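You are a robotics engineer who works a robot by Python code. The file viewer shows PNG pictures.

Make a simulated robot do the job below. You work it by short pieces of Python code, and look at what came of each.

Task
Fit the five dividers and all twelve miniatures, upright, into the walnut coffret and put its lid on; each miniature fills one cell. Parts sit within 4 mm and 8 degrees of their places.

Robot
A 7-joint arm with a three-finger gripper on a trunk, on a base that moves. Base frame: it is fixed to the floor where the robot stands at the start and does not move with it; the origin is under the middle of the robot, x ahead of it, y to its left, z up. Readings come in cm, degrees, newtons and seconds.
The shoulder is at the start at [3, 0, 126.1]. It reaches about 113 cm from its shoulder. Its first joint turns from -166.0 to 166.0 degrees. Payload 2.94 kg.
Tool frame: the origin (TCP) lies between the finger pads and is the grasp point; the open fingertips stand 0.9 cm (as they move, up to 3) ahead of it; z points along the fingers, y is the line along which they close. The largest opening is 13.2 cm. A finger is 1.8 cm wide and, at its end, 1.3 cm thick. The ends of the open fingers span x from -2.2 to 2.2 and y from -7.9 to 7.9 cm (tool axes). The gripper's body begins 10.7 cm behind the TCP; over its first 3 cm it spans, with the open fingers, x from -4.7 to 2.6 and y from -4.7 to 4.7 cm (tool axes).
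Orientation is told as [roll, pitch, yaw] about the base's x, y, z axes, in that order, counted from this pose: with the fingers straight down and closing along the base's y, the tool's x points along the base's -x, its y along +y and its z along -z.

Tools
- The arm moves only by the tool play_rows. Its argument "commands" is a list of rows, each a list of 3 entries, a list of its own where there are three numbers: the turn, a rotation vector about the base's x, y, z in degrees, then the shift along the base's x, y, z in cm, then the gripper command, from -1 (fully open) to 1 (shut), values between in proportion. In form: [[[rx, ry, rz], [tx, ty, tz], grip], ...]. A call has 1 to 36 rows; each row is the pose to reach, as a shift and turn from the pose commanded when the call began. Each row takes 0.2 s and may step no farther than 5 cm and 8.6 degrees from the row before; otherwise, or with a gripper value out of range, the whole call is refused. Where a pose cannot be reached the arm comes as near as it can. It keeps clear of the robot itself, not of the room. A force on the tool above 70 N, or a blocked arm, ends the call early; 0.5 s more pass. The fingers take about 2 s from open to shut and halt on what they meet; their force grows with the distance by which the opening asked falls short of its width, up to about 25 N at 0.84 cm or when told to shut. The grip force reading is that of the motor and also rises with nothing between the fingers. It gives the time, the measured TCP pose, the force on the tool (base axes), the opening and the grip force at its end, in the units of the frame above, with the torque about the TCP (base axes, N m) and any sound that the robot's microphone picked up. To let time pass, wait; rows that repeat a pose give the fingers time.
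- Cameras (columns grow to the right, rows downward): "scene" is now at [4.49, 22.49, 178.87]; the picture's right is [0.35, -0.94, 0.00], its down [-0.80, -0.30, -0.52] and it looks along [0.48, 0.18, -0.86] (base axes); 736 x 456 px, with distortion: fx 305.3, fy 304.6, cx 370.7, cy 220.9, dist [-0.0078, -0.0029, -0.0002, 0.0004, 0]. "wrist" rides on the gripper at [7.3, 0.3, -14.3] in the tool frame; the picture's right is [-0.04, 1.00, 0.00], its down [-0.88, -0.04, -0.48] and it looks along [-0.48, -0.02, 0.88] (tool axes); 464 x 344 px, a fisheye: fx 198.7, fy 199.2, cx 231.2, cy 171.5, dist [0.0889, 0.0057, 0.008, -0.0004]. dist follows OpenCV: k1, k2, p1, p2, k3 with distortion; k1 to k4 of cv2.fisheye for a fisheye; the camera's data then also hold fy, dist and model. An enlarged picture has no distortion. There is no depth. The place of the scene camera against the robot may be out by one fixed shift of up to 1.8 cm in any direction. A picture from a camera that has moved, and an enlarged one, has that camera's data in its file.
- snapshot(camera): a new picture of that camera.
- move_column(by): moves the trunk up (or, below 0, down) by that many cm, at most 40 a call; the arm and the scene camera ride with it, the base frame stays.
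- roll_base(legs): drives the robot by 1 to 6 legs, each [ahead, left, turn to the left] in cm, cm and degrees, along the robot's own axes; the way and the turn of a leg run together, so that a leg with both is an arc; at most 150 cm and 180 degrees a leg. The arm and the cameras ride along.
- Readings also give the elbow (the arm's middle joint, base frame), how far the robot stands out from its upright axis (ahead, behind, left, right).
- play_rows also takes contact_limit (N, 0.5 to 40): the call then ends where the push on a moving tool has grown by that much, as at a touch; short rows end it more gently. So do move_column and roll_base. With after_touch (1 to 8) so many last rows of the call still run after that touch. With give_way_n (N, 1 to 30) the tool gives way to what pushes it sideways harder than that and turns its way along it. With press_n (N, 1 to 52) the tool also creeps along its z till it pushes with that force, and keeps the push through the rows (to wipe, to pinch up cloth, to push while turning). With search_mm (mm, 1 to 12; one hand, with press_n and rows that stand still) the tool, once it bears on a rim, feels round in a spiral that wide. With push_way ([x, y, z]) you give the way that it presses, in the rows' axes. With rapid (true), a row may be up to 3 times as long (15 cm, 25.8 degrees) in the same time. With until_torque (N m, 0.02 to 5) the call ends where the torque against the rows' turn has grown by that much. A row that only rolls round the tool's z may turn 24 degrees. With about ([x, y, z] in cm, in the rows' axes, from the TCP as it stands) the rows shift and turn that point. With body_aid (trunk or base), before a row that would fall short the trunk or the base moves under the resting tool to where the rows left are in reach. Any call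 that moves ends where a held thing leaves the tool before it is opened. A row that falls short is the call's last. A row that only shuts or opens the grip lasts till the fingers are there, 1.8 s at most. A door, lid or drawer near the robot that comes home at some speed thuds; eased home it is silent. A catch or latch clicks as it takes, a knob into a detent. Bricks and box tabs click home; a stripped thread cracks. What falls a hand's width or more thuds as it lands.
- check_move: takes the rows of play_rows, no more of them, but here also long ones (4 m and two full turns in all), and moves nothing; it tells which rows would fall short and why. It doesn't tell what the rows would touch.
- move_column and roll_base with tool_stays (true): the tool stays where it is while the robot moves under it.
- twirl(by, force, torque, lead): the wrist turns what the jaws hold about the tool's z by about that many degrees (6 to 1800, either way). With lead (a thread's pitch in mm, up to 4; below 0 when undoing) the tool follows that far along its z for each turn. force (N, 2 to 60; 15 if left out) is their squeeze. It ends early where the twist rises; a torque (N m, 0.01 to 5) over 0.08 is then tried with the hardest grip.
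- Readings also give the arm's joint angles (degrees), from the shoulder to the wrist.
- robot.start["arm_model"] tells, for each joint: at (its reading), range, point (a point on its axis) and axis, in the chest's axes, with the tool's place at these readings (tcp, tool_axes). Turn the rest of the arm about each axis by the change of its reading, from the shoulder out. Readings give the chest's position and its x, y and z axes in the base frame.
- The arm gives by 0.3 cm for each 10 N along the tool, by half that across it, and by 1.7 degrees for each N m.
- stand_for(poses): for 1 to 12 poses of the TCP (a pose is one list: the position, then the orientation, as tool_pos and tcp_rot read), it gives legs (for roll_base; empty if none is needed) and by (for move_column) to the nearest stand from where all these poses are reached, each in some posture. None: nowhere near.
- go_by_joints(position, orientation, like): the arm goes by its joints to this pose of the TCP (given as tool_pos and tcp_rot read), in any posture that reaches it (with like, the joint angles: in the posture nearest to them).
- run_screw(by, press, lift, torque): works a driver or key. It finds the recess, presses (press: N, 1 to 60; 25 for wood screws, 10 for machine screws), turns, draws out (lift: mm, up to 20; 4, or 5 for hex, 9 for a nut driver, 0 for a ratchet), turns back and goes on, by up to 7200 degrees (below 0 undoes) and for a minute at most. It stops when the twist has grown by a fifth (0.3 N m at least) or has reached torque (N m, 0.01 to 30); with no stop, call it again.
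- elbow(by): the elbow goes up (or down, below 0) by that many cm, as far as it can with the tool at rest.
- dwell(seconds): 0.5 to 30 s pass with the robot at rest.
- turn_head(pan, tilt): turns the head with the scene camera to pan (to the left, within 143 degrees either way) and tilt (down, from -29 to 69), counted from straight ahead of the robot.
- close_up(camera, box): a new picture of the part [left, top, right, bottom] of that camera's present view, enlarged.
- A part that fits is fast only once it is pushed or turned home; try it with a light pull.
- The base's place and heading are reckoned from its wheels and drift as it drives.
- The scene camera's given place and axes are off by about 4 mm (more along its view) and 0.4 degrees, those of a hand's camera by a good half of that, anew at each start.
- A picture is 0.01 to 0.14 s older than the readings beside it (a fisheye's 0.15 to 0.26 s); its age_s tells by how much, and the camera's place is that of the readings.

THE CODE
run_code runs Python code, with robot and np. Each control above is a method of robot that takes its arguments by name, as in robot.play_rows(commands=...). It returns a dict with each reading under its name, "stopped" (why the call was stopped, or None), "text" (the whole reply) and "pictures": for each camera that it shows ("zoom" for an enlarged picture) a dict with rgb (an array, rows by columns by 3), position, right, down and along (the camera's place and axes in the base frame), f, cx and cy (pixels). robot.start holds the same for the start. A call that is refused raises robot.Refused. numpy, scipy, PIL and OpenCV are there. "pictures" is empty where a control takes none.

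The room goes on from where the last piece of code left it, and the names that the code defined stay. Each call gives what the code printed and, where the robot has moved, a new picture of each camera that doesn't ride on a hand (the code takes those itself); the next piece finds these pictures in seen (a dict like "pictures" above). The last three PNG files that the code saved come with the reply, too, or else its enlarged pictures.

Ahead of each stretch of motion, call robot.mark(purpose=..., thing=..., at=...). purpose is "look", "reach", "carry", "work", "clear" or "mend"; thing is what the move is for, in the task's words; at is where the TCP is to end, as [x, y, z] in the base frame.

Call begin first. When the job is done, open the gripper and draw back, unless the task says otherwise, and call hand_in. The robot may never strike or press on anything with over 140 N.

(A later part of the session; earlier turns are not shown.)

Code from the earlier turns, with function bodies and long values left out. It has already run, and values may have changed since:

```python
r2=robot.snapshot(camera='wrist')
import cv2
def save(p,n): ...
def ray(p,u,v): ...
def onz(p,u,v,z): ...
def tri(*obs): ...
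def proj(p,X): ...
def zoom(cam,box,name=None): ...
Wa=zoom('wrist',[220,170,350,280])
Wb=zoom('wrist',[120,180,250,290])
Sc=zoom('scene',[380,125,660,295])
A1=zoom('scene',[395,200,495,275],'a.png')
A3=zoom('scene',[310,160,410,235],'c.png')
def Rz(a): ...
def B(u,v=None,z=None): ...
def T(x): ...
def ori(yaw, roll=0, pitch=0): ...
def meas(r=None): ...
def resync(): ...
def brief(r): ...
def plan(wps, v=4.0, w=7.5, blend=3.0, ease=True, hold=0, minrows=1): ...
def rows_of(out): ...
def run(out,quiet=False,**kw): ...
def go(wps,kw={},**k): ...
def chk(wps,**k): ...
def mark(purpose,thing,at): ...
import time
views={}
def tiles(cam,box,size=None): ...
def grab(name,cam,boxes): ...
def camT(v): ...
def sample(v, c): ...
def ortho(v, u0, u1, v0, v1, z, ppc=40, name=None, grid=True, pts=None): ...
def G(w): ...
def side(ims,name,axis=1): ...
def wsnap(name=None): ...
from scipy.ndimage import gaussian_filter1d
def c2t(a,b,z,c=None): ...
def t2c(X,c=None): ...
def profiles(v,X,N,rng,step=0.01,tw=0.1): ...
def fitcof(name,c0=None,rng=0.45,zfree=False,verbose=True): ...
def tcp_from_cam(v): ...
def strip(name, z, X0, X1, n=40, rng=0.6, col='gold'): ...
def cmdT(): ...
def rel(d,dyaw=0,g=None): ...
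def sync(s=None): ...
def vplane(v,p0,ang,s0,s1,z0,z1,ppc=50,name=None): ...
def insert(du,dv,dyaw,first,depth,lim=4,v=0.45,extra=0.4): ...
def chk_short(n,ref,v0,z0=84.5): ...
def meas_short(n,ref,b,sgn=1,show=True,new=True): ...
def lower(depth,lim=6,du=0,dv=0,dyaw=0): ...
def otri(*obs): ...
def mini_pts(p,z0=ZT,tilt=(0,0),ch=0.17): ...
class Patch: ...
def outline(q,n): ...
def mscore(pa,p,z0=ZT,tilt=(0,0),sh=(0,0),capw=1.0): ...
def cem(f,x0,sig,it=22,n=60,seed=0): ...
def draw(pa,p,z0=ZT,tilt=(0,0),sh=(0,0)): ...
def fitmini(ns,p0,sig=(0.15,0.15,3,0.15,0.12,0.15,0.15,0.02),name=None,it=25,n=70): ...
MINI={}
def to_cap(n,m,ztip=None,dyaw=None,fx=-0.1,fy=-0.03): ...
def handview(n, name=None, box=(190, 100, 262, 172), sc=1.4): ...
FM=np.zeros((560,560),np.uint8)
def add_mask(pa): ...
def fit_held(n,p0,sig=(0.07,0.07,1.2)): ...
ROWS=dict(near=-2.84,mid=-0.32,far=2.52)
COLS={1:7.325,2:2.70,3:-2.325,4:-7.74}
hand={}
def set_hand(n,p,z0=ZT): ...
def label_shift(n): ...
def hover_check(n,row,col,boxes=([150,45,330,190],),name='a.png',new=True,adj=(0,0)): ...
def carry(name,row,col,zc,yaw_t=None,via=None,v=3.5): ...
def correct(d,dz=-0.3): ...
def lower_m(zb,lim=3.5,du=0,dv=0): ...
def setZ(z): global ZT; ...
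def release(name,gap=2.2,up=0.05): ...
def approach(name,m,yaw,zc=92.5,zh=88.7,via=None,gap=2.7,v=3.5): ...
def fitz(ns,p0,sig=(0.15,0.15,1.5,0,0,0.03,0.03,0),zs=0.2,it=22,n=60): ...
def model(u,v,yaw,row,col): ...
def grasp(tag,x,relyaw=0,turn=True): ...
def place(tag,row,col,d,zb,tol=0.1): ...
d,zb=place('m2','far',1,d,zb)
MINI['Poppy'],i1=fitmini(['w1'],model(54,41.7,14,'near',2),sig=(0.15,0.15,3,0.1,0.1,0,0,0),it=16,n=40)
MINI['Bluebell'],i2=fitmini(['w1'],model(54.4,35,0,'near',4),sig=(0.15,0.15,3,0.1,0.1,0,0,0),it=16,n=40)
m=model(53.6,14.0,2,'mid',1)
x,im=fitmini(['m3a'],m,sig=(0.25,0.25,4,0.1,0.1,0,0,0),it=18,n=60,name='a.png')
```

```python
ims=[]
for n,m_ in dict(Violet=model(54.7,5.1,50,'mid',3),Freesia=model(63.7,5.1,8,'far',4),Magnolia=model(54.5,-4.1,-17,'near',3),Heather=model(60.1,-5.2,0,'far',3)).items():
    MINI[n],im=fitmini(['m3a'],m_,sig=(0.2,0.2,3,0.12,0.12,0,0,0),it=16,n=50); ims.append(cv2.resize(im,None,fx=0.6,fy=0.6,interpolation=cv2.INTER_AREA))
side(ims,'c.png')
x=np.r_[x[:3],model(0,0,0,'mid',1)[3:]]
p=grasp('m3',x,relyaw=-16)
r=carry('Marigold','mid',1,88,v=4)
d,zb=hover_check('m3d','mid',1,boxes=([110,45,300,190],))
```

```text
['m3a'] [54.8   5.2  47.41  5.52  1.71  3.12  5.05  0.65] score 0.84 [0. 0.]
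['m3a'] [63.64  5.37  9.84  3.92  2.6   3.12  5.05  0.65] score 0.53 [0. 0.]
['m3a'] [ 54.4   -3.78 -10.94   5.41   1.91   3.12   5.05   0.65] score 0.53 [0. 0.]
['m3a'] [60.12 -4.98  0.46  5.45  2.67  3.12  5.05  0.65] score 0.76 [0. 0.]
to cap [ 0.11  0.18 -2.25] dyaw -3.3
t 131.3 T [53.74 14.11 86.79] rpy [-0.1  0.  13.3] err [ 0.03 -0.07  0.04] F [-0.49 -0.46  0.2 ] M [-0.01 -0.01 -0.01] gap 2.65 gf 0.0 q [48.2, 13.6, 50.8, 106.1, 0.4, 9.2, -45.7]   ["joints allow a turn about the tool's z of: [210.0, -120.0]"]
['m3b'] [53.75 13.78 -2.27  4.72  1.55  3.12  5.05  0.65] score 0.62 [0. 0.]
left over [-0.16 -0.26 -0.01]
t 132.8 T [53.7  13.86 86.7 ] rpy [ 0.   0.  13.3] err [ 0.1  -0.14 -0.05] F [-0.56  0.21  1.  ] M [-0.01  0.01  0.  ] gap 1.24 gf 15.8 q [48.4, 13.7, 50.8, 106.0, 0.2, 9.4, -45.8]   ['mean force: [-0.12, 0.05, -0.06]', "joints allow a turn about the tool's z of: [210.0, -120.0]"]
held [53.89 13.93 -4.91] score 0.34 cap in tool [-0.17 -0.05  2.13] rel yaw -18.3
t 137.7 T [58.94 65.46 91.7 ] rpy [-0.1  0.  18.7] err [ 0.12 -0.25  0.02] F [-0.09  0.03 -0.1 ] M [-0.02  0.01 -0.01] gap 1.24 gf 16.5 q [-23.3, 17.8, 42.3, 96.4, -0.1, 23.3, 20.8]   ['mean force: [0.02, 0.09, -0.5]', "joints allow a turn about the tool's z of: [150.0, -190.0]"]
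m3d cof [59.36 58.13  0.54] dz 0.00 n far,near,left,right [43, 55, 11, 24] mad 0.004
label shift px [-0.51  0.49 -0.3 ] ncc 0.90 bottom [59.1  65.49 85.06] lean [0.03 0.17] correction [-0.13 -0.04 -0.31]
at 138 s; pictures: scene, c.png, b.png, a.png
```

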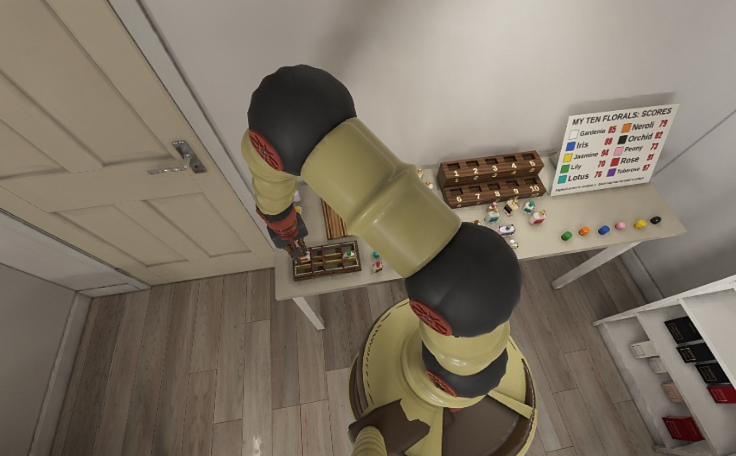

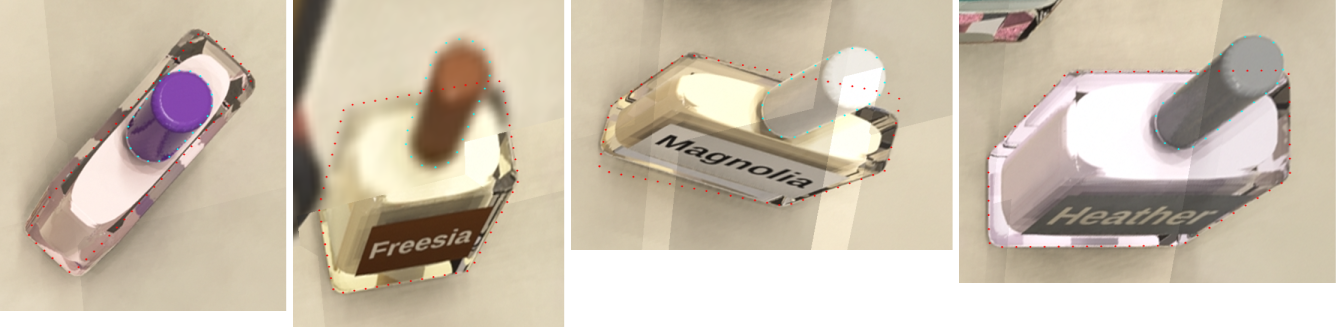

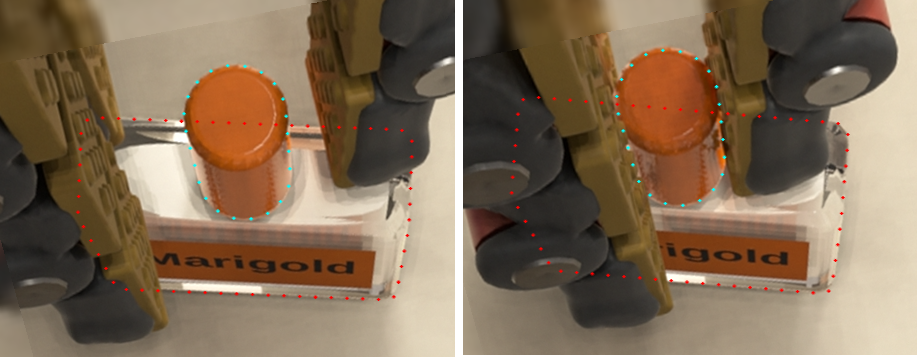

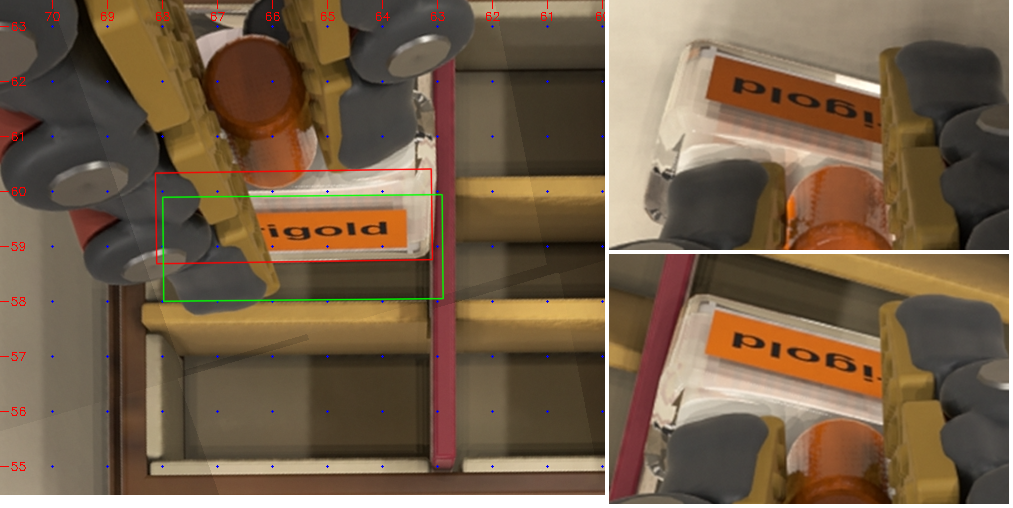

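```python
def dividers(n,row,col,verbose=True):
    # actual cell edges (coffret frame) from the silhouettes of the divider tops that face away from the camera
    v=views[n]; c=v['cof']; o,M=camT(v); oc=t2c(o,c); out={}
    for k,b in enumerate((4.61,0.79,-5.44)):
        if k not in (col-2,col-1): continue
        sg=np.sign(b-oc[1]); As=np.arange(-3.9,3.95,0.2); X=c2t(As,b,84.7,c); N=np.tile(c2t(0,sg,0,[0,0,c[2]]),(len(As),1))
        s,pr=profiles(v,X,N,0.7); R_,G_,B_=pr[...,0],pr[...,1],pr[...,2]; f=(R_+B_-2*G_)/(R_+G_+B_+30)
        g=gaussian_filter1d(f,2,axis=1,order=1); g[:,:55]=0; g[:,-18:]=0; j=g.argmin(1); i=np.arange(len(j))
        ok=(f[i,j-10]>0.1)&(f[i,np.minimum(j+10,len(s)-1)]<0.06)&(f[i,np.maximum(j-25,0)]>0.08)
        if ok.sum()>=5:
            y=b+sg*(s[j]-0.175); w=ok&(abs(y-np.median(y[ok]))<0.15); pf=np.polyfit(As[w],y[w],1) if np.ptp(As[w])>3 else np.array([0,np.median(y[w])])
            out['m%d'%k]=(round(float(np.polyval(pf,ROWS[row])-b),2),int(w.sum()))
    for k,a in enumerate((-1.44,0.8)):
        sg=np.sign(a-oc[0]); Bs=np.arange(-9.5,9.6,0.2); Bs=Bs[abs(Bs-COLS[col])<8]; X=c2t(a,Bs,83.75,c); N=np.tile(c2t(sg,0,0,[0,0,c[2]]),(len(Bs),1))
        s,pr=profiles(v,X,N,0.7); R_,G_,B_=pr[...,0],pr[...,1],pr[...,2]; f=(R_+G_-2*B_)
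        g=gaussian_filter1d(f,2,axis=1,order=1); g[:,:65]=0; g[:,-25:]=0; j=g.argmin(1); i=np.arange(len(j))
        ok=(f[i,j-10]>120)&(f[i,j+10]<0.55*f[i,j-10])&(f[i,j-25]>110)
        if ok.sum()>=5:
            y=a+sg*(s[j]-0.175); w=ok&(abs(y-np.median(y[ok]))<0.12); pf=np.polyfit(Bs[w],y[w],1) if np.ptp(Bs[w])>5 else np.array([0,np.median(y[w])])
            out['g%d'%k]=(round(float(np.polyval(pf,COLS[col])-a),2),int(w.sum()))
    gv=lambda k:out.get(k,(0,0))[0]
    da=dict(near=gv('g0'),mid=gv('g0')+gv('g1'),far=gv('g1'))[row]/2; db=(gv('m%d'%(col-2))+gv('m%d'%(col-1)))/2
    if verbose: print('divider offsets',out,'adj %.2f %.2f'%(da,db))
    return np.array([da,db])
for n in ['m1d','m1e']: dividers(n,'mid',4)
for n in ['m2d','m2e','m2f']: dividers(n,'far',1)
adj=dividers('m3d','mid',1)
def place(tag,row,col,d,zb,adj=(0,0),dyaw=0,tol=0.1,boxes=([150,45,330,190],)):
    d=d+np.r_[adj,dyaw]
    if max(abs(d[:2]))>0.07 or abs(d[2])>1.0:
        r=correct(d,dz=min(-0.05,max(-0.4,84.95-zb)))
        d,zb=hover_check(tag+'e',row,col,name=None,adj=adj,boxes=boxes); d[2]+=dyaw
    if max(abs(d[:2]))<tol+0.03 and abs(d[2])<1.5:
        r=lower_m(zb,du=d[0]/2,dv=d[1]/2)
        d,zb=hover_check(tag+'f',row,col,adj=adj,boxes=boxes)
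        p=zoom('scene',[280,215,380,290],'c.png')
    return d,zb
d,zb=place('m3','mid',1,d,zb,adj=(0,0.08),dyaw=-0.3,boxes=([110,45,300,190],))
```

```text
divider offsets {'m2': (0.12, 16), 'g0': (-0.05, 44), 'g1': (-0.01, 21)} adj -0.03 0.06
divider offsets {'m2': (0.09, 15), 'g0': (-0.05, 45), 'g1': (-0.0, 20)} adj -0.03 0.04
divider offsets {'m0': (0.08, 30), 'g0': (-0.02, 42), 'g1': (-0.01, 39)} adj -0.01 0.04
divider offsets {'m0': (0.11, 28), 'g0': (-0.03, 43), 'g1': (-0.03, 40)} adj -0.01 0.06
divider offsets {'m0': (0.12, 33), 'g0': (-0.04, 43), 'g1': (-0.06, 34)} adj -0.03 0.06
divider offsets {'m0': (0.16, 33), 'g0': (-0.05, 37), 'g1': (-0.04, 19)} adj -0.04 0.08
t 138.4 T [58.88 65.67 91.49] rpy [-0.2  0.1 18.2] err [ 0.19 -0.09 -0.08] F [ 0.48  0.14 -0.4 ] M [-0.01  0.01 -0.02] gap 1.24 gf 15.7 q [-23.4, 17.9, 42.3, 96.3, -0.2, 23.3, 21.6]   ["joints allow a turn about the tool's z of: [150.0, -190.0]"]
m3e cof [59.23 58.35  0.32] dz 0.00 n far,near,left,right [44, 54, 11, 23] mad 0.009
label shift px [-0.49  0.48 -0.31] ncc 0.90 bottom [58.99 65.66 84.92] lean [0.05 0.2 ] correction [-0.12  0.09  0.18]
t 141.4 T [58.71 65.82 87.67] rpy [-0.3  0.  18.2] err [0.07 0.02 0.32] F [-0.15 -0.69  0.2 ] M [-0.03 -0.08 -0.01] gap 1.24 gf 15.6 q [-23.8, 22.0, 44.0, 94.0, -0.5, 20.0, 22.2] STOP stopped in row 13: the force on the tool changed by as much as was asked; the commanded pose now lies on the row's line, as far along as the tool got ["joints allow a turn about the tool's z of: [150.0, -190.0]", "stopped in row 13: the force on the tool changed by as much as was asked; the commanded pose now lies on the row's line, as far along as the tool got"]
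m3f cof [59.41 58.2   0.37] dz 0.00 n far,near,left,right [42, 54, 8, 22] mad 0.010
label shift px [-2.82 17.82  0.39] ncc 0.23 bottom [59.26 65.75 81.13] lean [-0.02  0.34] correction [-0.22 -0.14  0.86]
at 141 s; pictures: scene, a.png, c.png
```

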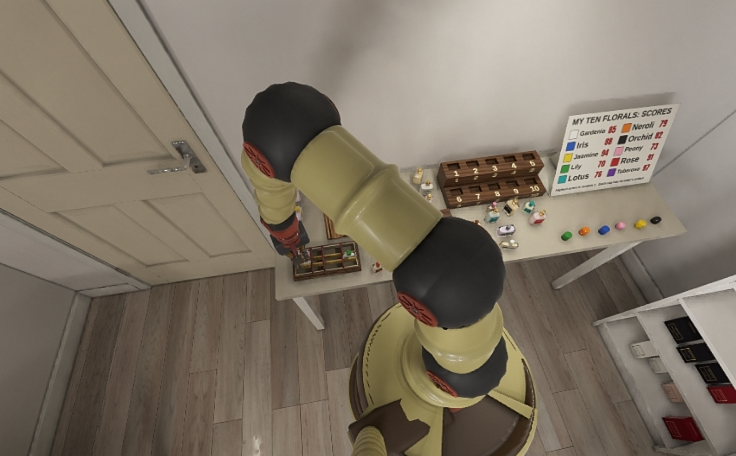

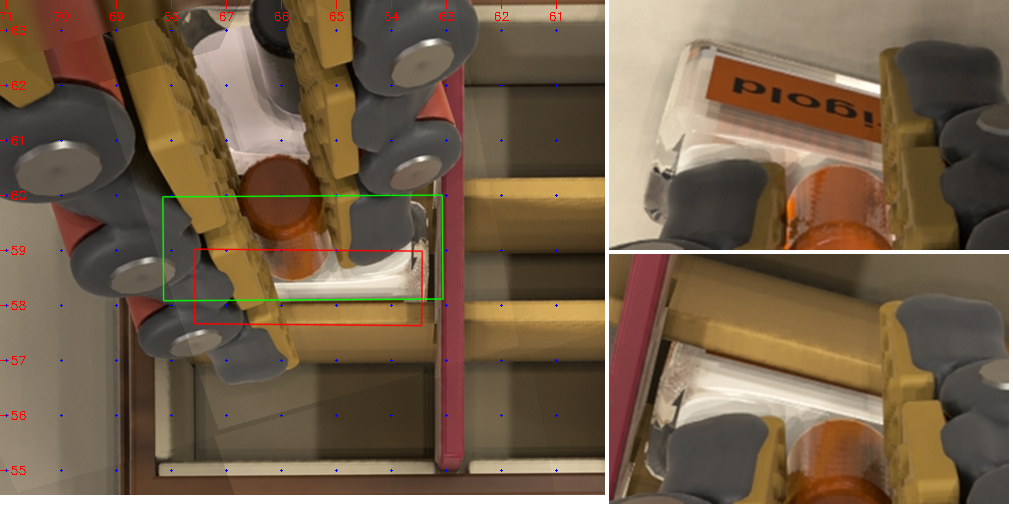

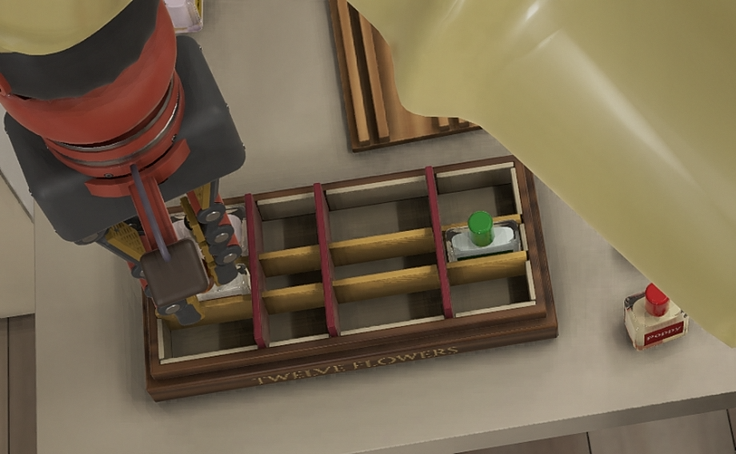

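```python
def pick(name,tag,m,row,col,relyaw,yaw,zc=92.5,zh=88.7,boxes=(),sig=(0.15,0.15,2,0,0,0,0,0),**k):
    r=approach(name,m,yaw,zc=zc,zh=zh,**k)
    grab(tag+'a','wrist',[[170,70,290,190]]+list(boxes)); print(tcp_from_cam(views[tag+'a']))
    x,im=fitmini([tag+'a'],model(m[0],m[1],m[2],row,col),sig=sig,it=16,n=50,name='c.png')
    return x
r=release('Marigold')
m=MINI['Mimosa']
x=pick('Mimosa','m4',m,'near',1,-18,m[2]+18,v=3)
p=grasp('m4',x,relyaw=-18)
r=carry('Mimosa','near',1,88,v=3)
d,zb=hover_check('m4d','near',1,boxes=([110,45,300,190],)); adj=dividers('m4d','near',1)
```

```text
t 143.1 T [58.46 65.78 87.72] rpy [-0.1  0.2 17.9] err [-0.26  0.03 -0.03] F [ 0.42  0.27 -0.4 ] M [-0.01 -0.03 -0.01] gap 2.22 gf 0.0 q [-23.6, 21.7, 44.0, 94.3, 0.3, 19.7, 21.7]   ["joints allow a turn about the tool's z of: [150.0, -190.0]"]
t 146.7 T [79.27 66.52 88.7 ] rpy [  0.3  -0.1 104.1] err [-0.08  0.08  0.  ] F [-0.65  0.56 -0.2 ] M [-0.03 -0.01  0.01] gap 2.74 gf 0.0 q [-12.6, 40.6, 31.6, 69.6, 0.3, 38.1, -75.6]   ["joints allow a turn about the tool's z of: [240.0, -90.0]"]
(array([79.36, 66.54, 88.86]), array([  0.31,  -0.14, 104.27]))
['m4a'] [79.48 66.68 86.67  4.72  2.1   3.12  5.05  0.65] score 0.65 [0. 0.]
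to cap [ 0.13  0.03 -2.21] dyaw 0.4
t 148.1 T [79.4  66.63 86.43] rpy [  0.3   0.  104.6] err [-0.08  0.16 -0.06] F [-1.57  0.36 -0.1 ] M [-0.03  0.04 -0.02] gap 2.74 gf 0.0 q [-12.6, 42.9, 31.9, 68.3, 0.2, 36.8, -76.0]   ["joints allow a turn about the tool's z of: [240.0, -90.0]"]
['m4b'] [79.49 66.57 85.61  4.72  2.1   3.12  5.05  0.65] score 0.61 [0. 0.]
left over [ 0.06 -0.    0.13]
t 149.7 T [79.47 66.67 86.53] rpy [  0.3   0.2 104.6] err [-0.06  0.2   0.04] F [ 0.47 -0.17  0.1 ] M [-0.    0.02  0.01] gap 1.22 gf 19.5 q [-12.6, 43.0, 31.8, 68.1, 0.1, 37.0, -76.0]   ['mean force: [-0.08, 0.19, -0.08]', "joints allow a turn about the tool's z of: [240.0, -90.0]"]
held [79.43 66.62 84.11] score 0.33 cap in tool [-0.09 -0.03  1.76] rel yaw -20.6
t 153.6 T [56.45 65.72 91.36] rpy [ 0.4 -0.1 20.9] err [0.07 0.04 0.05] F [ 0.28 -0.1  -0.5 ] M [ 0.01  0.01 -0.01] gap 1.22 gf 19.6 q [-25.0, 16.0, 43.8, 98.8, 0.8, 21.0, 19.6]   ['mean force: [0.12, 0.43, -0.41]', "joints allow a turn about the tool's z of: [150.0, -190.0]"]
m4d cof [59.26 58.24  0.42] dz 0.00 n far,near,left,right [42, 56, 10, 23] mad 0.019
label shift px [-0.15 -0.05 -0.16] ncc 0.92 bottom [56.66 65.59 84.99] lean [-0.25  0.06] correction [-0.29 -0.04  0.01]
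divider offsets {'m0': (0.07, 27), 'g0': (-0.05, 20), 'g1': (-0.06, 20)} adj -0.03 0.04
at 154 s; pictures: scene, c.png, b.png, a.png
```

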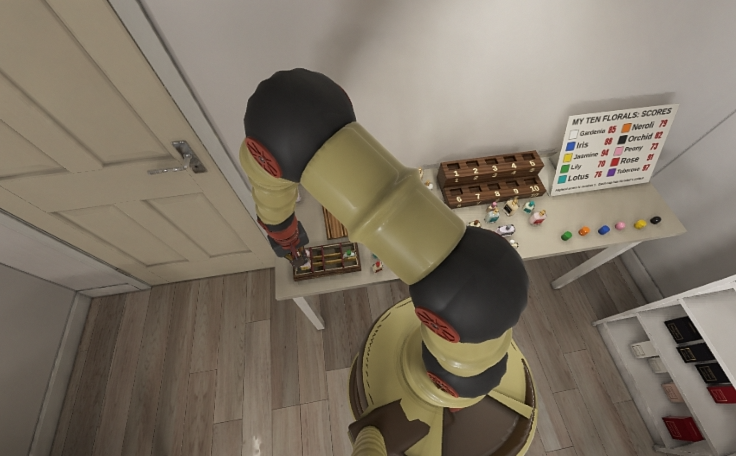

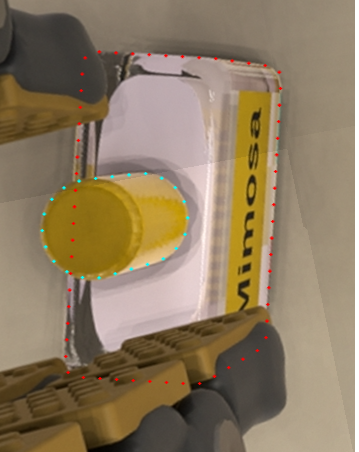

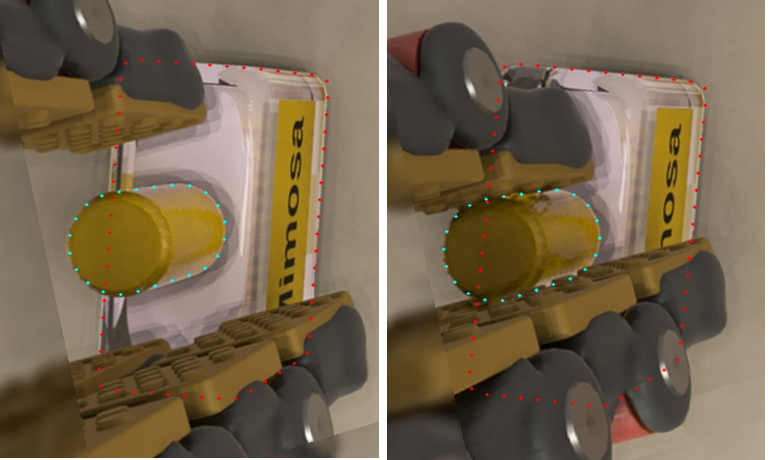

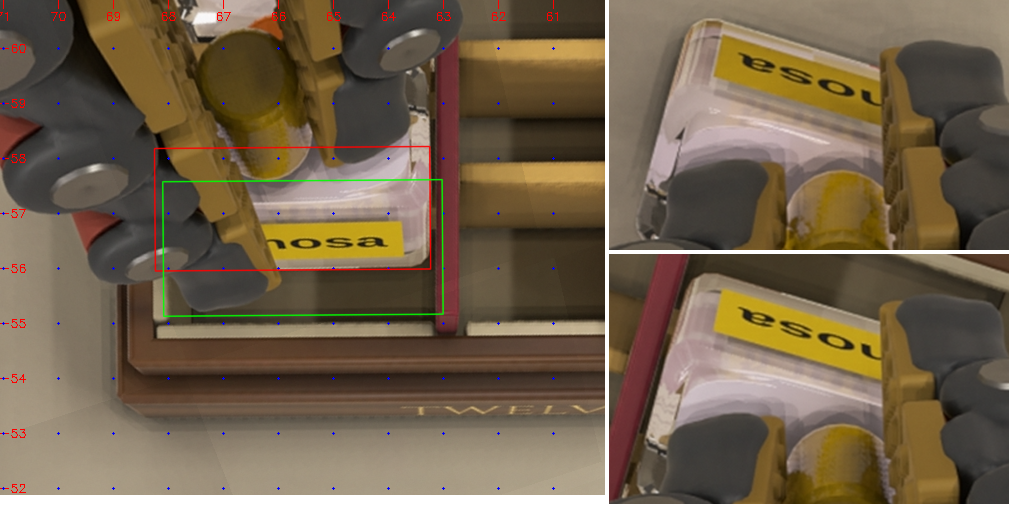

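```python
d,zb=place('m4','near',1,d,zb,adj=adj,dyaw=-0.6,boxes=([110,45,300,190],))
```

```text
t 154.4 T [56.12 65.62 91.15] rpy [ 0.2 -0.1 20.4] err [ 0.05 -0.06 -0.11] F [-0.58 -0.42  0.2 ] M [ 0.04 -0.01  0.  ] gap 1.22 gf 18.9 q [-25.4, 15.9, 43.9, 99.0, 0.6, 20.8, 20.6]   ["joints allow a turn about the tool's z of: [150.0, -190.0]"]
m4e cof [59.31 58.31  0.54] dz 0.00 n far,near,left,right [42, 54, 8, 24] mad 0.000
label shift px [-0.1  -0.09 -0.14] ncc 0.92 bottom [56.26 65.66 85.  ] lean [-0.17  0.19] correction [ 0.12 -0.01  0.55]
t 157.5 T [56.03 65.63 87.48] rpy [ 0.1 -0.1 20.4] err [-0.1  -0.04  0.52] F [ 1.75 -0.75 -0.4 ] M [-0.03 -0.08 -0.03] gap 1.22 gf 19.0 q [-25.5, 19.9, 45.6, 96.6, 0.4, 17.4, 21.0] STOP stopped in row 13: the force on the tool changed by as much as was asked; the commanded pose now lies on the row's line, as far along as the tool got ["joints allow a turn about the tool's z of: [150.0, -190.0]", "stopped in row 13: the force on the tool changed by as much as was asked; the commanded pose now lies on the row's line, as far along as the tool got"]
m4f cof [59.32 58.21  0.37] dz 0.00 n far,near,left,right [41, 49, 11, 22] mad 0.022
label shift px [-13.33   9.77  -0.6 ] ncc 0.29 bottom [56.5  65.48 81.36] lean [-0.3   0.15] correction [-0.09  0.07  0.02]
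at 158 s; pictures: scene, a.png, c.png
```

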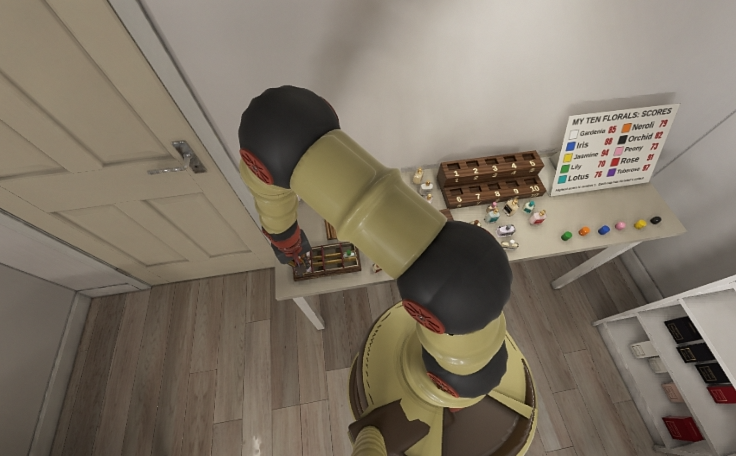

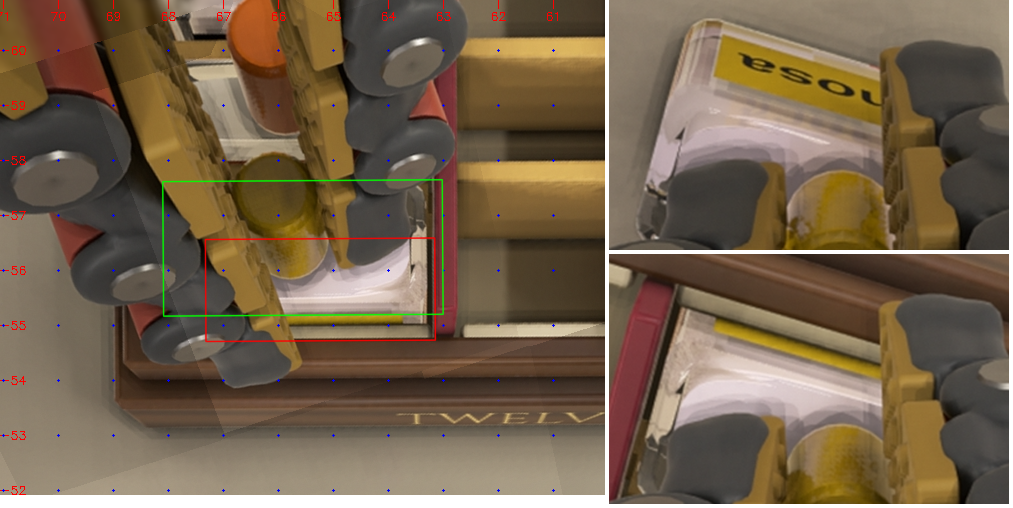

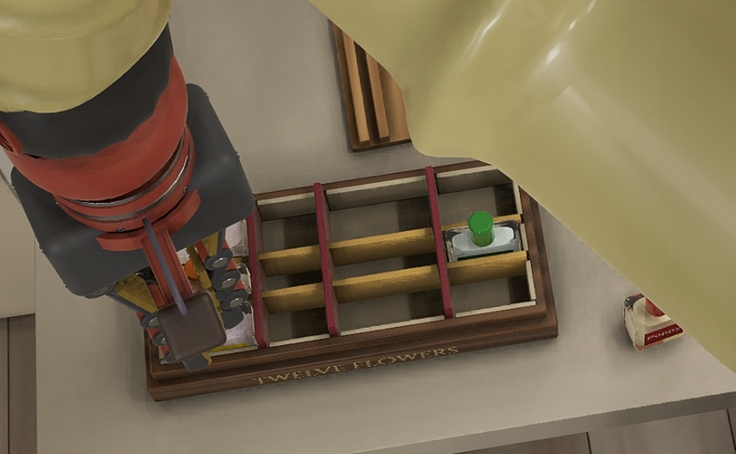

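```python
r=release('Mimosa',gap=2.0,up=0.15)
m=MINI['Freesia']
x=pick('Freesia','m5',m,'far',4,15,m[2]-15,v=4,boxes=[[20,50,175,215]],sig=(0.2,0.2,2.5,0.06,0.06,0,0,0))
ortho('m5a',52,82,-24,8,80.2,ppc=28,name='a.png')
p=zoom('scene',[280,215,380,290],'b.png')
```

```text
t 158.3 T [56.12 65.76 87.64] rpy [ 0.1 -0.2 20.4] err [ 0.04  0.11 -0.06] F [-0.62  0.34  0.1 ] M [-0.04  0.01  0.01] gap 2.05 gf 0.0 q [-25.5, 19.8, 45.5, 96.7, 0.2, 17.6, 21.2]   ["joints allow a turn about the tool's z of: [150.0, -190.0]"]
t 163.9 T [63.86  5.37 88.49] rpy [-0.2  0.1 -5.3] err [ 0.22  0.   -0.21] F [0.33 0.31 1.  ] M [-0.01  0.    0.05] gap 2.69 gf 0.1 q [50.3, 23.7, 42.3, 90.7, -0.5, 23.2, -28.4]   ["joints allow a turn about the tool's z of: [200.0, -140.0]"]
(array([63.89,  5.25, 88.54]), array([-0.15,  0.16, -5.24]))
['m5a'] [63.85  4.97  9.95  3.91  2.75  3.12  5.05  0.65] score 0.68 [0. 0.]
at 164 s; pictures: scene, c.png, a.png, b.png
```

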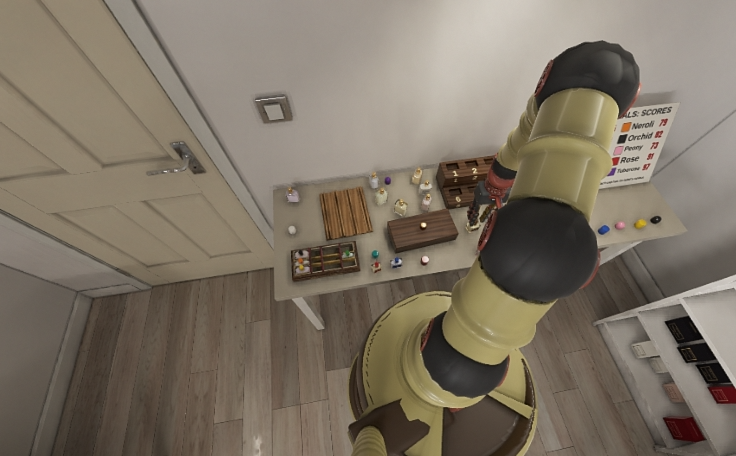

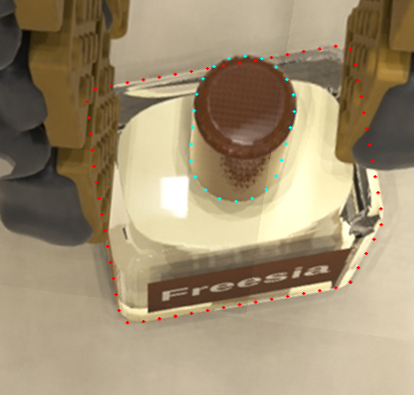

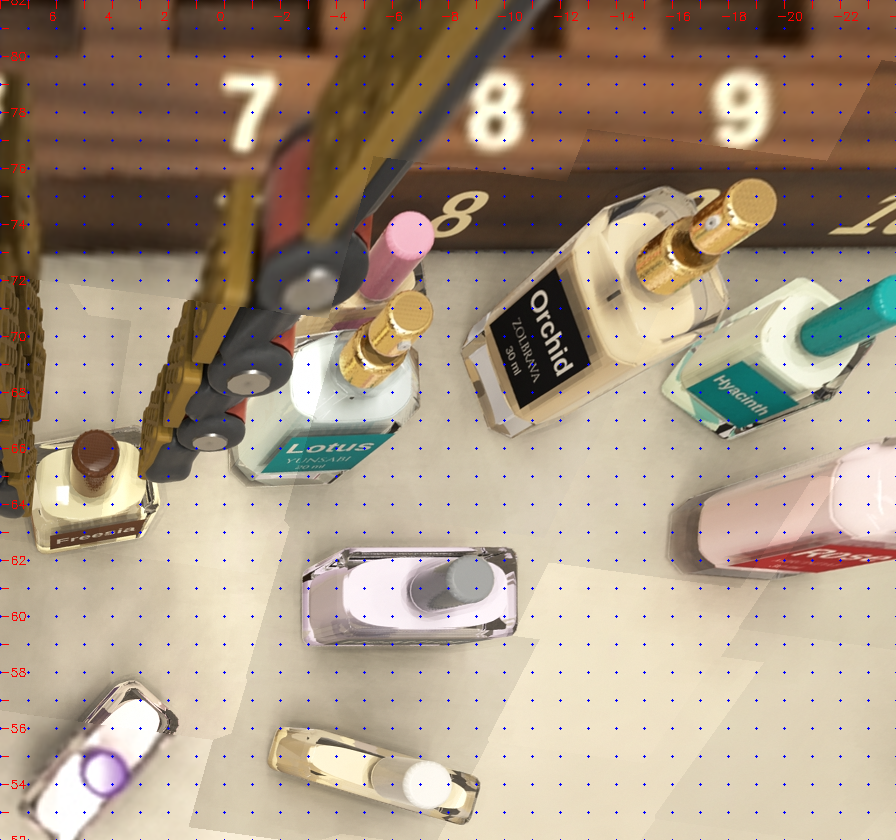

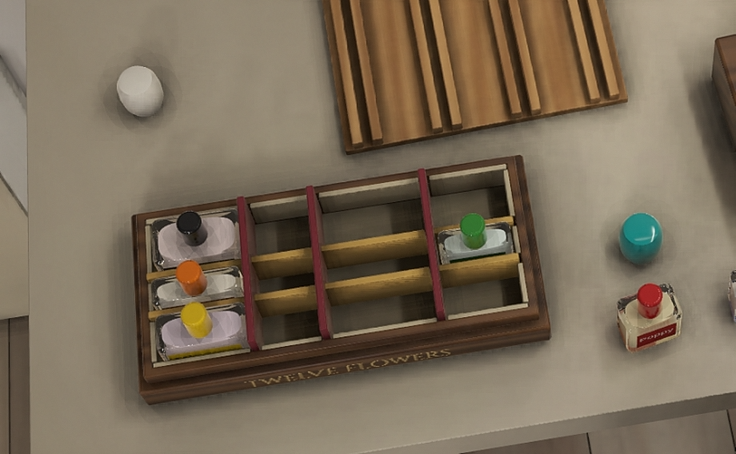

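```python
ims=[]
for n,m_,vs in [('Violet',model(54.8,5.1,47,'near',3),['m3a']),('Magnolia',model(54.5,-4.1,-16,'mid',3),['m3a','m5a']),('Heather',model(60.2,-5.2,0,'far',3),['m3a','m5a']),('Hyacinth',model(68.1,-17.7,-38,'far',2),['m5a'])]:
    MINI[n],im=fitmini(vs,m_,sig=(0.2,0.2,3,0.08,0.08,0,0,0),it=16,n=50); ims.append(cv2.resize(im,None,fx=0.45,fy=0.45,interpolation=cv2.INTER_AREA))
side(ims,'c.png')
x=model(*x[:3],'far',4)
p=grasp('m5',x,relyaw=15)
r=carry('Freesia','far',4,88.5,v=4)
d,zb=hover_check('m5d','far',4); adj=dividers('m5d','far',4)
```

```text
['m3a'] [54.79  5.19 48.03  5.49  2.16  3.12  5.05  0.65] score 0.89 [0. 0.]
['m3a', 'm5a'] [ 54.52  -3.99 -16.33   5.46   1.58   3.12   5.05   0.65] score 0.55 [-0.1   0.19  0.14 -0.06]
['m3a', 'm5a'] [60.18 -4.99  0.96  5.48  2.64  3.12  5.05  0.65] score 0.54 [-0.06  0.    0.06 -0.06]
['m5a'] [ 68.19 -17.46 -37.1    3.09   2.72   3.12   5.05   0.65] score 0.83 [0. 0.]
to cap [-0.13 -0.24 -1.89] dyaw 0.2
t 165.3 T [63.45  5.19 86.65] rpy [-0.1  0.1 -5.3] err [-0.06  0.07 -0.16] F [-0.6   0.11 -0.5 ] M [-0.02  0.02  0.  ] gap 2.69 gf 0.1 q [50.7, 25.5, 43.1, 89.8, -0.5, 21.6, -28.7]   ["joints allow a turn about the tool's z of: [200.0, -140.0]"]
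['m5b'] [63.82  4.96  9.5   3.9   2.73  3.12  5.05  0.65] score 0.66 [0. 0.]
left over [ 0.19 -0.15 -0.09]
t 166.1 T [63.61  5.03 86.56] rpy [-0.1  0.2 -5.3] err [-0.03  0.01 -0.25] F [ 0.2   0.25 -0.6 ] M [-0.   -0.04  0.01] gap 1.28 gf 13.0 q [50.7, 25.7, 42.9, 89.5, -0.5, 21.9, -28.7]   ['mean force: [0.27, -0.06, 0.03]', "joints allow a turn about the tool's z of: [200.0, -140.0]"]
held [63.87  5.09  9.98] score 0.35 cap in tool [-0.22 -0.03  2.14] rel yaw 15.3
t 170.8 T [62.02 50.95 91.65] rpy [ -0.    0.1 -14.9] err [ 0.25  0.19 -0.04] F [-0.36  0.77 -0.5 ] M [ 0.02 -0.02 -0.03] gap 1.24 gf 17.5 q [-5.7, 12.6, 45.3, 102.5, 0.2, 19.4, 36.6]   ['mean force: [-0.11, -0.13, -0.9]', "joints allow a turn about the tool's z of: [130.0, -210.0]"]
m5d cof [59.21 58.31  0.81] dz 0.00 n far,near,left,right [38, 55, 17, 25] mad 0.019
label shift px [-4.07  0.93 -2.17] ncc 0.92 bottom [62.22 50.77 85.12] lean [-0.16 -0.06] correction [-0.38 -0.17 -1.92]
divider offsets {'m2': (0.04, 32), 'g0': (-0.04, 45), 'g1': (-0.06, 37)} adj -0.03 0.02
at 171 s; pictures: scene, c.png, b.png, a.png
```

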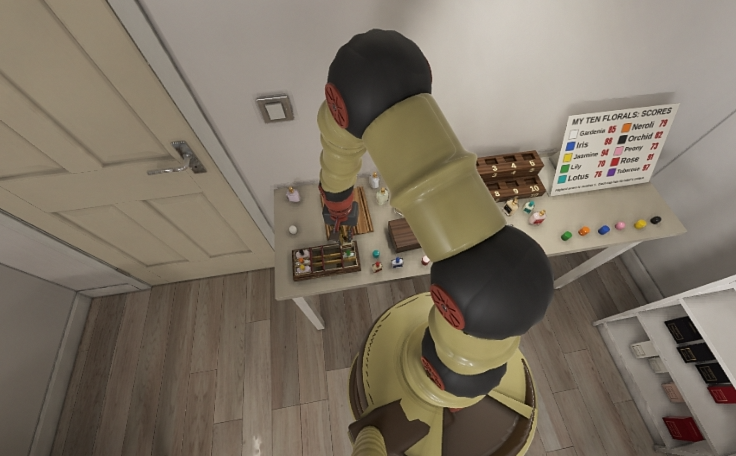

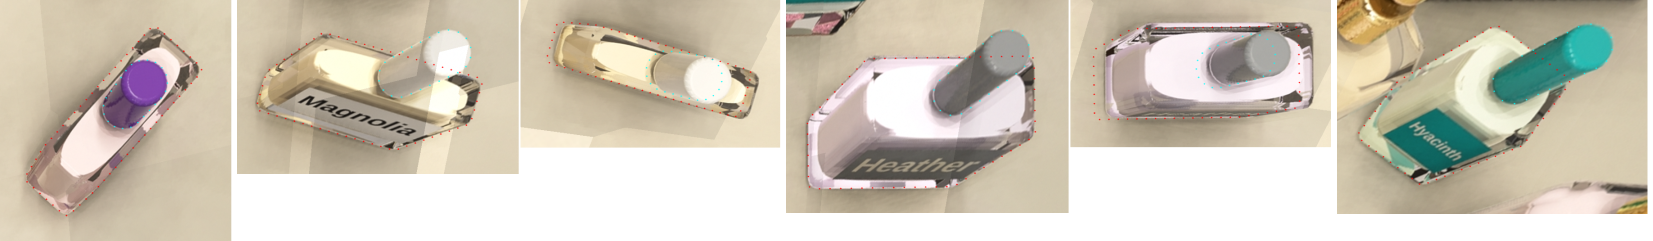

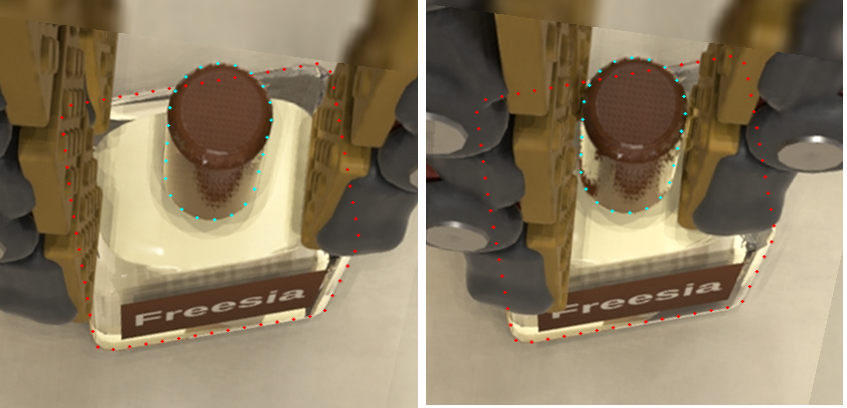

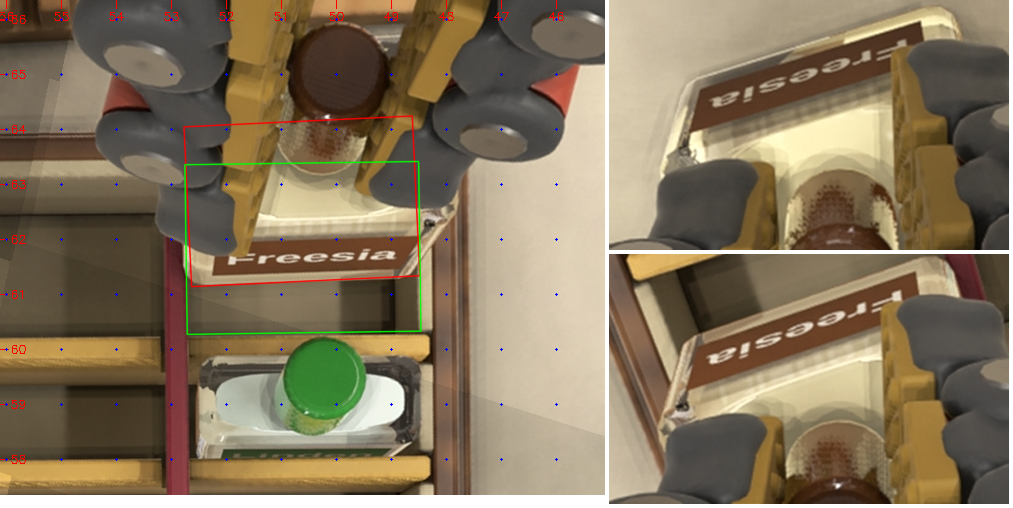

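```python
_ls=label_shift
def label_shift(n):
    sh,q,a,b=_ls(n); p=hand['p']; R=hand['R']; c=hand['c']; s=-np.sign(R[:,0]@c)
    if q<0.6: return np.zeros(3),q,a,b
    pj=lambda q:np.c_[(q[:,0]/q[:,2]+0.2)/0.36*559,(q[:,1]/q[:,2]+0.36)/0.36*559]
    m=np.zeros((560,560),np.uint8); cv2.fillPoly(m,[pj(np.array([[s*p[4]/2,sb*p[3]*0.44,zz] for sb,zz in((-1,0.55),(1,0.55),(1,2.6),(-1,2.6))])@R.T+c).astype(np.int32)],1); m[cv2.dilate(FM,np.ones((5,5)))>0]=0
    ys,xs=np.nonzero(m); x0,y0=pj(np.array([[0,0,1.55]])@R.T+c)[0]; al=np.radians(sh[2])
    return np.array([sh[0]+al*(ys.mean()-y0),sh[1]-al*(xs.mean()-x0),sh[2]]),q,a,b
def grasp(tag,x,relyaw=0,turn=True):
    d=to_cap(tag+'a',x); e=tcp_from_cam(views[tag+'a'])[1]
    dy=((x[2]-relyaw-e[2]+90)%180-90) if turn else 0
    print('to cap',d,'dyaw %.1f'%dy)
    r=go([rel([d[0],d[1],-0.45],dy),rel(d+[0,0,0.1],dy)],v=1.2,w=5,blend=0.2,hold=1,kw=dict(contact_limit=5))
    assert not r['stopped']
    grab(tag+'b','wrist',[[185,90,265,170]])
    x2,i1=fitmini([tag+'b'],x,sig=(0.12,0.12,0.7,0,0,0,0,0),it=12,n=40); d=to_cap(tag+'b',x2); print('left over',d)
    assert max(abs(d[:2]))<0.35
    r=go([rel([d[0]*0.7,d[1]*0.7,0],0,G(0.5))],hold=5)
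    time.sleep(0.6)
    grab(tag+'c','wrist',[[185,90,265,170]])
    p,im=fit_held(tag+'c',x2); set_hand(tag+'c',p); side([i1,im],'b.png')
    assert 1.0<r['finger_gap']<1.45
    return p
d,zb=hover_check('m5d','far',4,new=False,name=None)
d,zb=place('m5','far',4,d,zb,adj=adj)
```

```text
m5d cof [59.21 58.31  0.81] dz 0.00 n far,near,left,right [38, 55, 17, 25] mad 0.019
label shift px [-0.75 -1.18 -2.17] ncc 0.92 bottom [62.2  50.85 85.12] lean [-0.16 -0.06] correction [-0.36 -0.24 -1.92]
t 171.6 T [61.55 50.52 91.44] rpy [ -0.3   0.1 -16.6] err [ 0.17 -0.02 -0.08] F [0.74 0.26 0.  ] M [0.04 0.03 0.01] gap 1.24 gf 18.3 q [-5.6, 12.3, 45.7, 103.1, -0.2, 18.8, 38.7]   ["joints allow a turn about the tool's z of: [130.0, -210.0]"]
m5e cof [59.21 58.21  0.33] dz 0.00 n far,near,left,right [40, 54, 13, 20] mad 0.013
label shift px [-0.87 -1.18 -2.14] ncc 0.92 bottom [61.69 50.45 85.04] lean [-0.06  0.22] correction [ 0.06  0.05 -0.46]
t 174.7 T [61.4  50.58 87.72] rpy [ -0.2   0.  -16.8] err [-0.01  0.01  0.54] F [ 2.13 -0.57 -0.5 ] M [-0.   -0.06 -0.02] gap 1.24 gf 17.9 q [-5.7, 16.4, 47.7, 100.7, -0.5, 15.0, 39.2] STOP stopped in row 13: the force on the tool changed by as much as was asked; the commanded pose now lies on the row's line, as far along as the tool got ["joints allow a turn about the tool's z of: [130.0, -210.0]", "stopped in row 13: the force on the tool changed by as much as was asked; the commanded pose now lies on the row's line, as far along as the tool got"]
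m5f cof [59.35 58.43  0.7 ] dz 0.00 n far,near,left,right [38, 56, 11, 18] mad 0.012
label shift px [0. 0. 0.] ncc 0.30 bottom [61.79 50.6  81.2 ] lean [-0.29  0.21] correction [0.15 0.14 2.14]
at 175 s; pictures: scene, a.png, c.png
```

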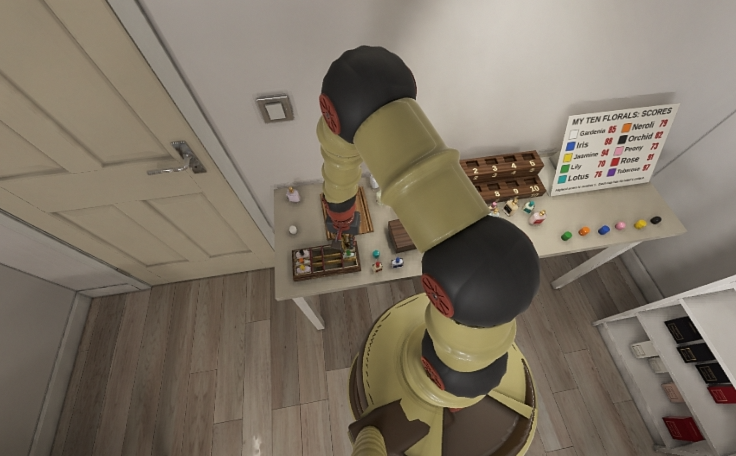

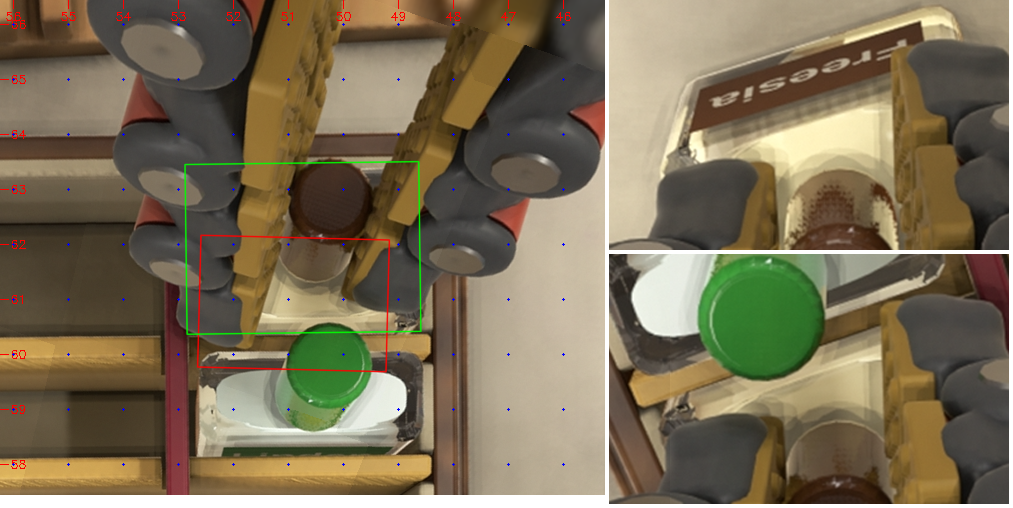

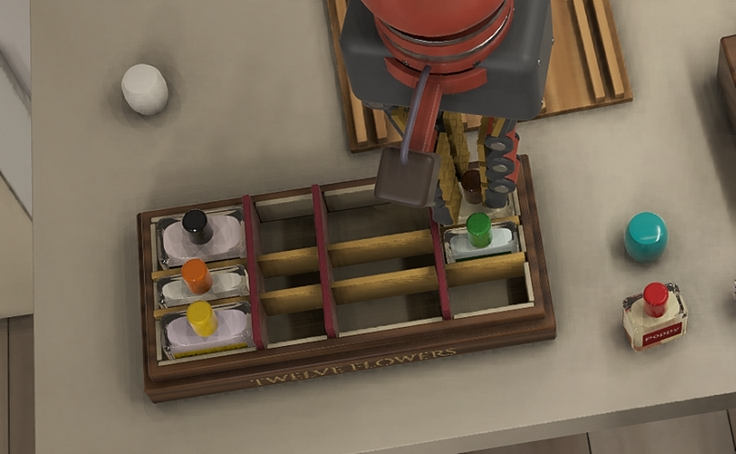

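```python
r=release('Freesia',gap=2.0,up=0.15)
m=MINI['Bluebell']
x=pick('Bluebell','m6',m,'near',4,-18,m[2]+18,v=3,zc=92,boxes=[[290,60,370,170]],sig=(0.2,0.2,2,0.05,0.05,0,0,0))
x=model(*x[:3],'near',4)
p=grasp('m6',x,relyaw=-18)
r=carry('Bluebell','near',4,88,v=3)
d,zb=hover_check('m6d','near',4,boxes=([150,45,330,200],)); adj=dividers('m6d','near',4)
```

```text
t 175.5 T [61.38 50.52 87.71] rpy [ -0.3   0.  -16.8] err [-0.13 -0.15 -0.21] F [ 0.39  0.18 -0.5 ] M [0.   0.01 0.01] gap 1.89 gf 0.1 q [-5.8, 16.4, 47.7, 100.7, -0.8, 15.2, 39.5]   ["joints allow a turn about the tool's z of: [130.0, -210.0]"]
t 178.9 T [54.63 34.74 88.62] rpy [-0.   0.3 19.4] err [ 0.2  -0.2  -0.08] F [-0.85 -0.01  0.3 ] M [ 0.   -0.02 -0.01] gap 2.66 gf 0.1 q [15.5, 6.8, 52.6, 113.6, -1.3, 7.1, -17.2]   ["joints allow a turn about the tool's z of: [350.0, -150.0]"]
(array([54.51, 34.73, 88.64]), array([-0.12,  0.3 , 19.23]))
['m6a'] [54.37 34.92  0.16  3.93  2.04  3.12  5.05  0.65] score 0.67 [0. 0.]
to cap [-0.24  0.19 -1.99] dyaw -1.1
t 180.4 T [54.07 35.06 86.54] rpy [ 0.   0.3 18.4] err [-0.12 -0.08 -0.27] F [ 0.09 -0.03  0.4 ] M [ 0.01 -0.    0.  ] gap 2.66 gf 0.1 q [15.2, 9.5, 53.8, 112.3, 0.9, 4.6, -18.3]   ["joints allow a turn about the tool's z of: [350.0, -310.0]"]
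['m6b'] [54.38 34.85  1.98  3.9   2.1   3.12  5.05  0.65] score 0.63 [0. 0.]
left over [ 0.08 -0.15  0.04]
t 181.7 T [53.99 35.04 86.68] rpy [ 0.2  0.5 18.4] err [-0.26  0.02 -0.13] F [ 0.   0.  -0.7] M [0.04 0.   0.  ] gap 1.25 gf 18.6 q [15.3, 9.5, 53.7, 112.3, 0.3, 4.8, -17.8]   ['mean force: [-0.04, 0.17, 0.0]', "joints allow a turn about the tool's z of: [350.0, -310.0]"]
held [54.35 34.88 -0.02] score 0.20 cap in tool [-0.04 -0.28  2.17] rel yaw -18.5
t 185.0 T [56.55 51.01 91.69] rpy [-0.1  0.2 18.9] err [ 0.05  0.13 -0.03] F [-0.14 -0.38 -0.2 ] M [ 0.02 -0.04  0.02] gap 1.25 gf 18.9 q [-8.7, 8.4, 47.0, 109.6, -0.2, 15.0, 6.2]   ['mean force: [-0.02, 0.18, -0.6]', "joints allow a turn about the tool's z of: [160.0, -170.0]"]
m6d cof [59.49 58.37  0.47] dz 0.00 n far,near,left,right [15, 56, 1, 16] mad 0.009
label shift px [-0.51 -0.24  0.04] ncc 0.84 bottom [56.79 50.76 85.16] lean [-0.39  0.05] correction [-0.07 -0.15  0.06]
divider offsets {'m2': (0.04, 14), 'g0': (-0.03, 11)} adj -0.01 0.02
at 185 s; pictures: scene, c.png, b.png, a.png
```

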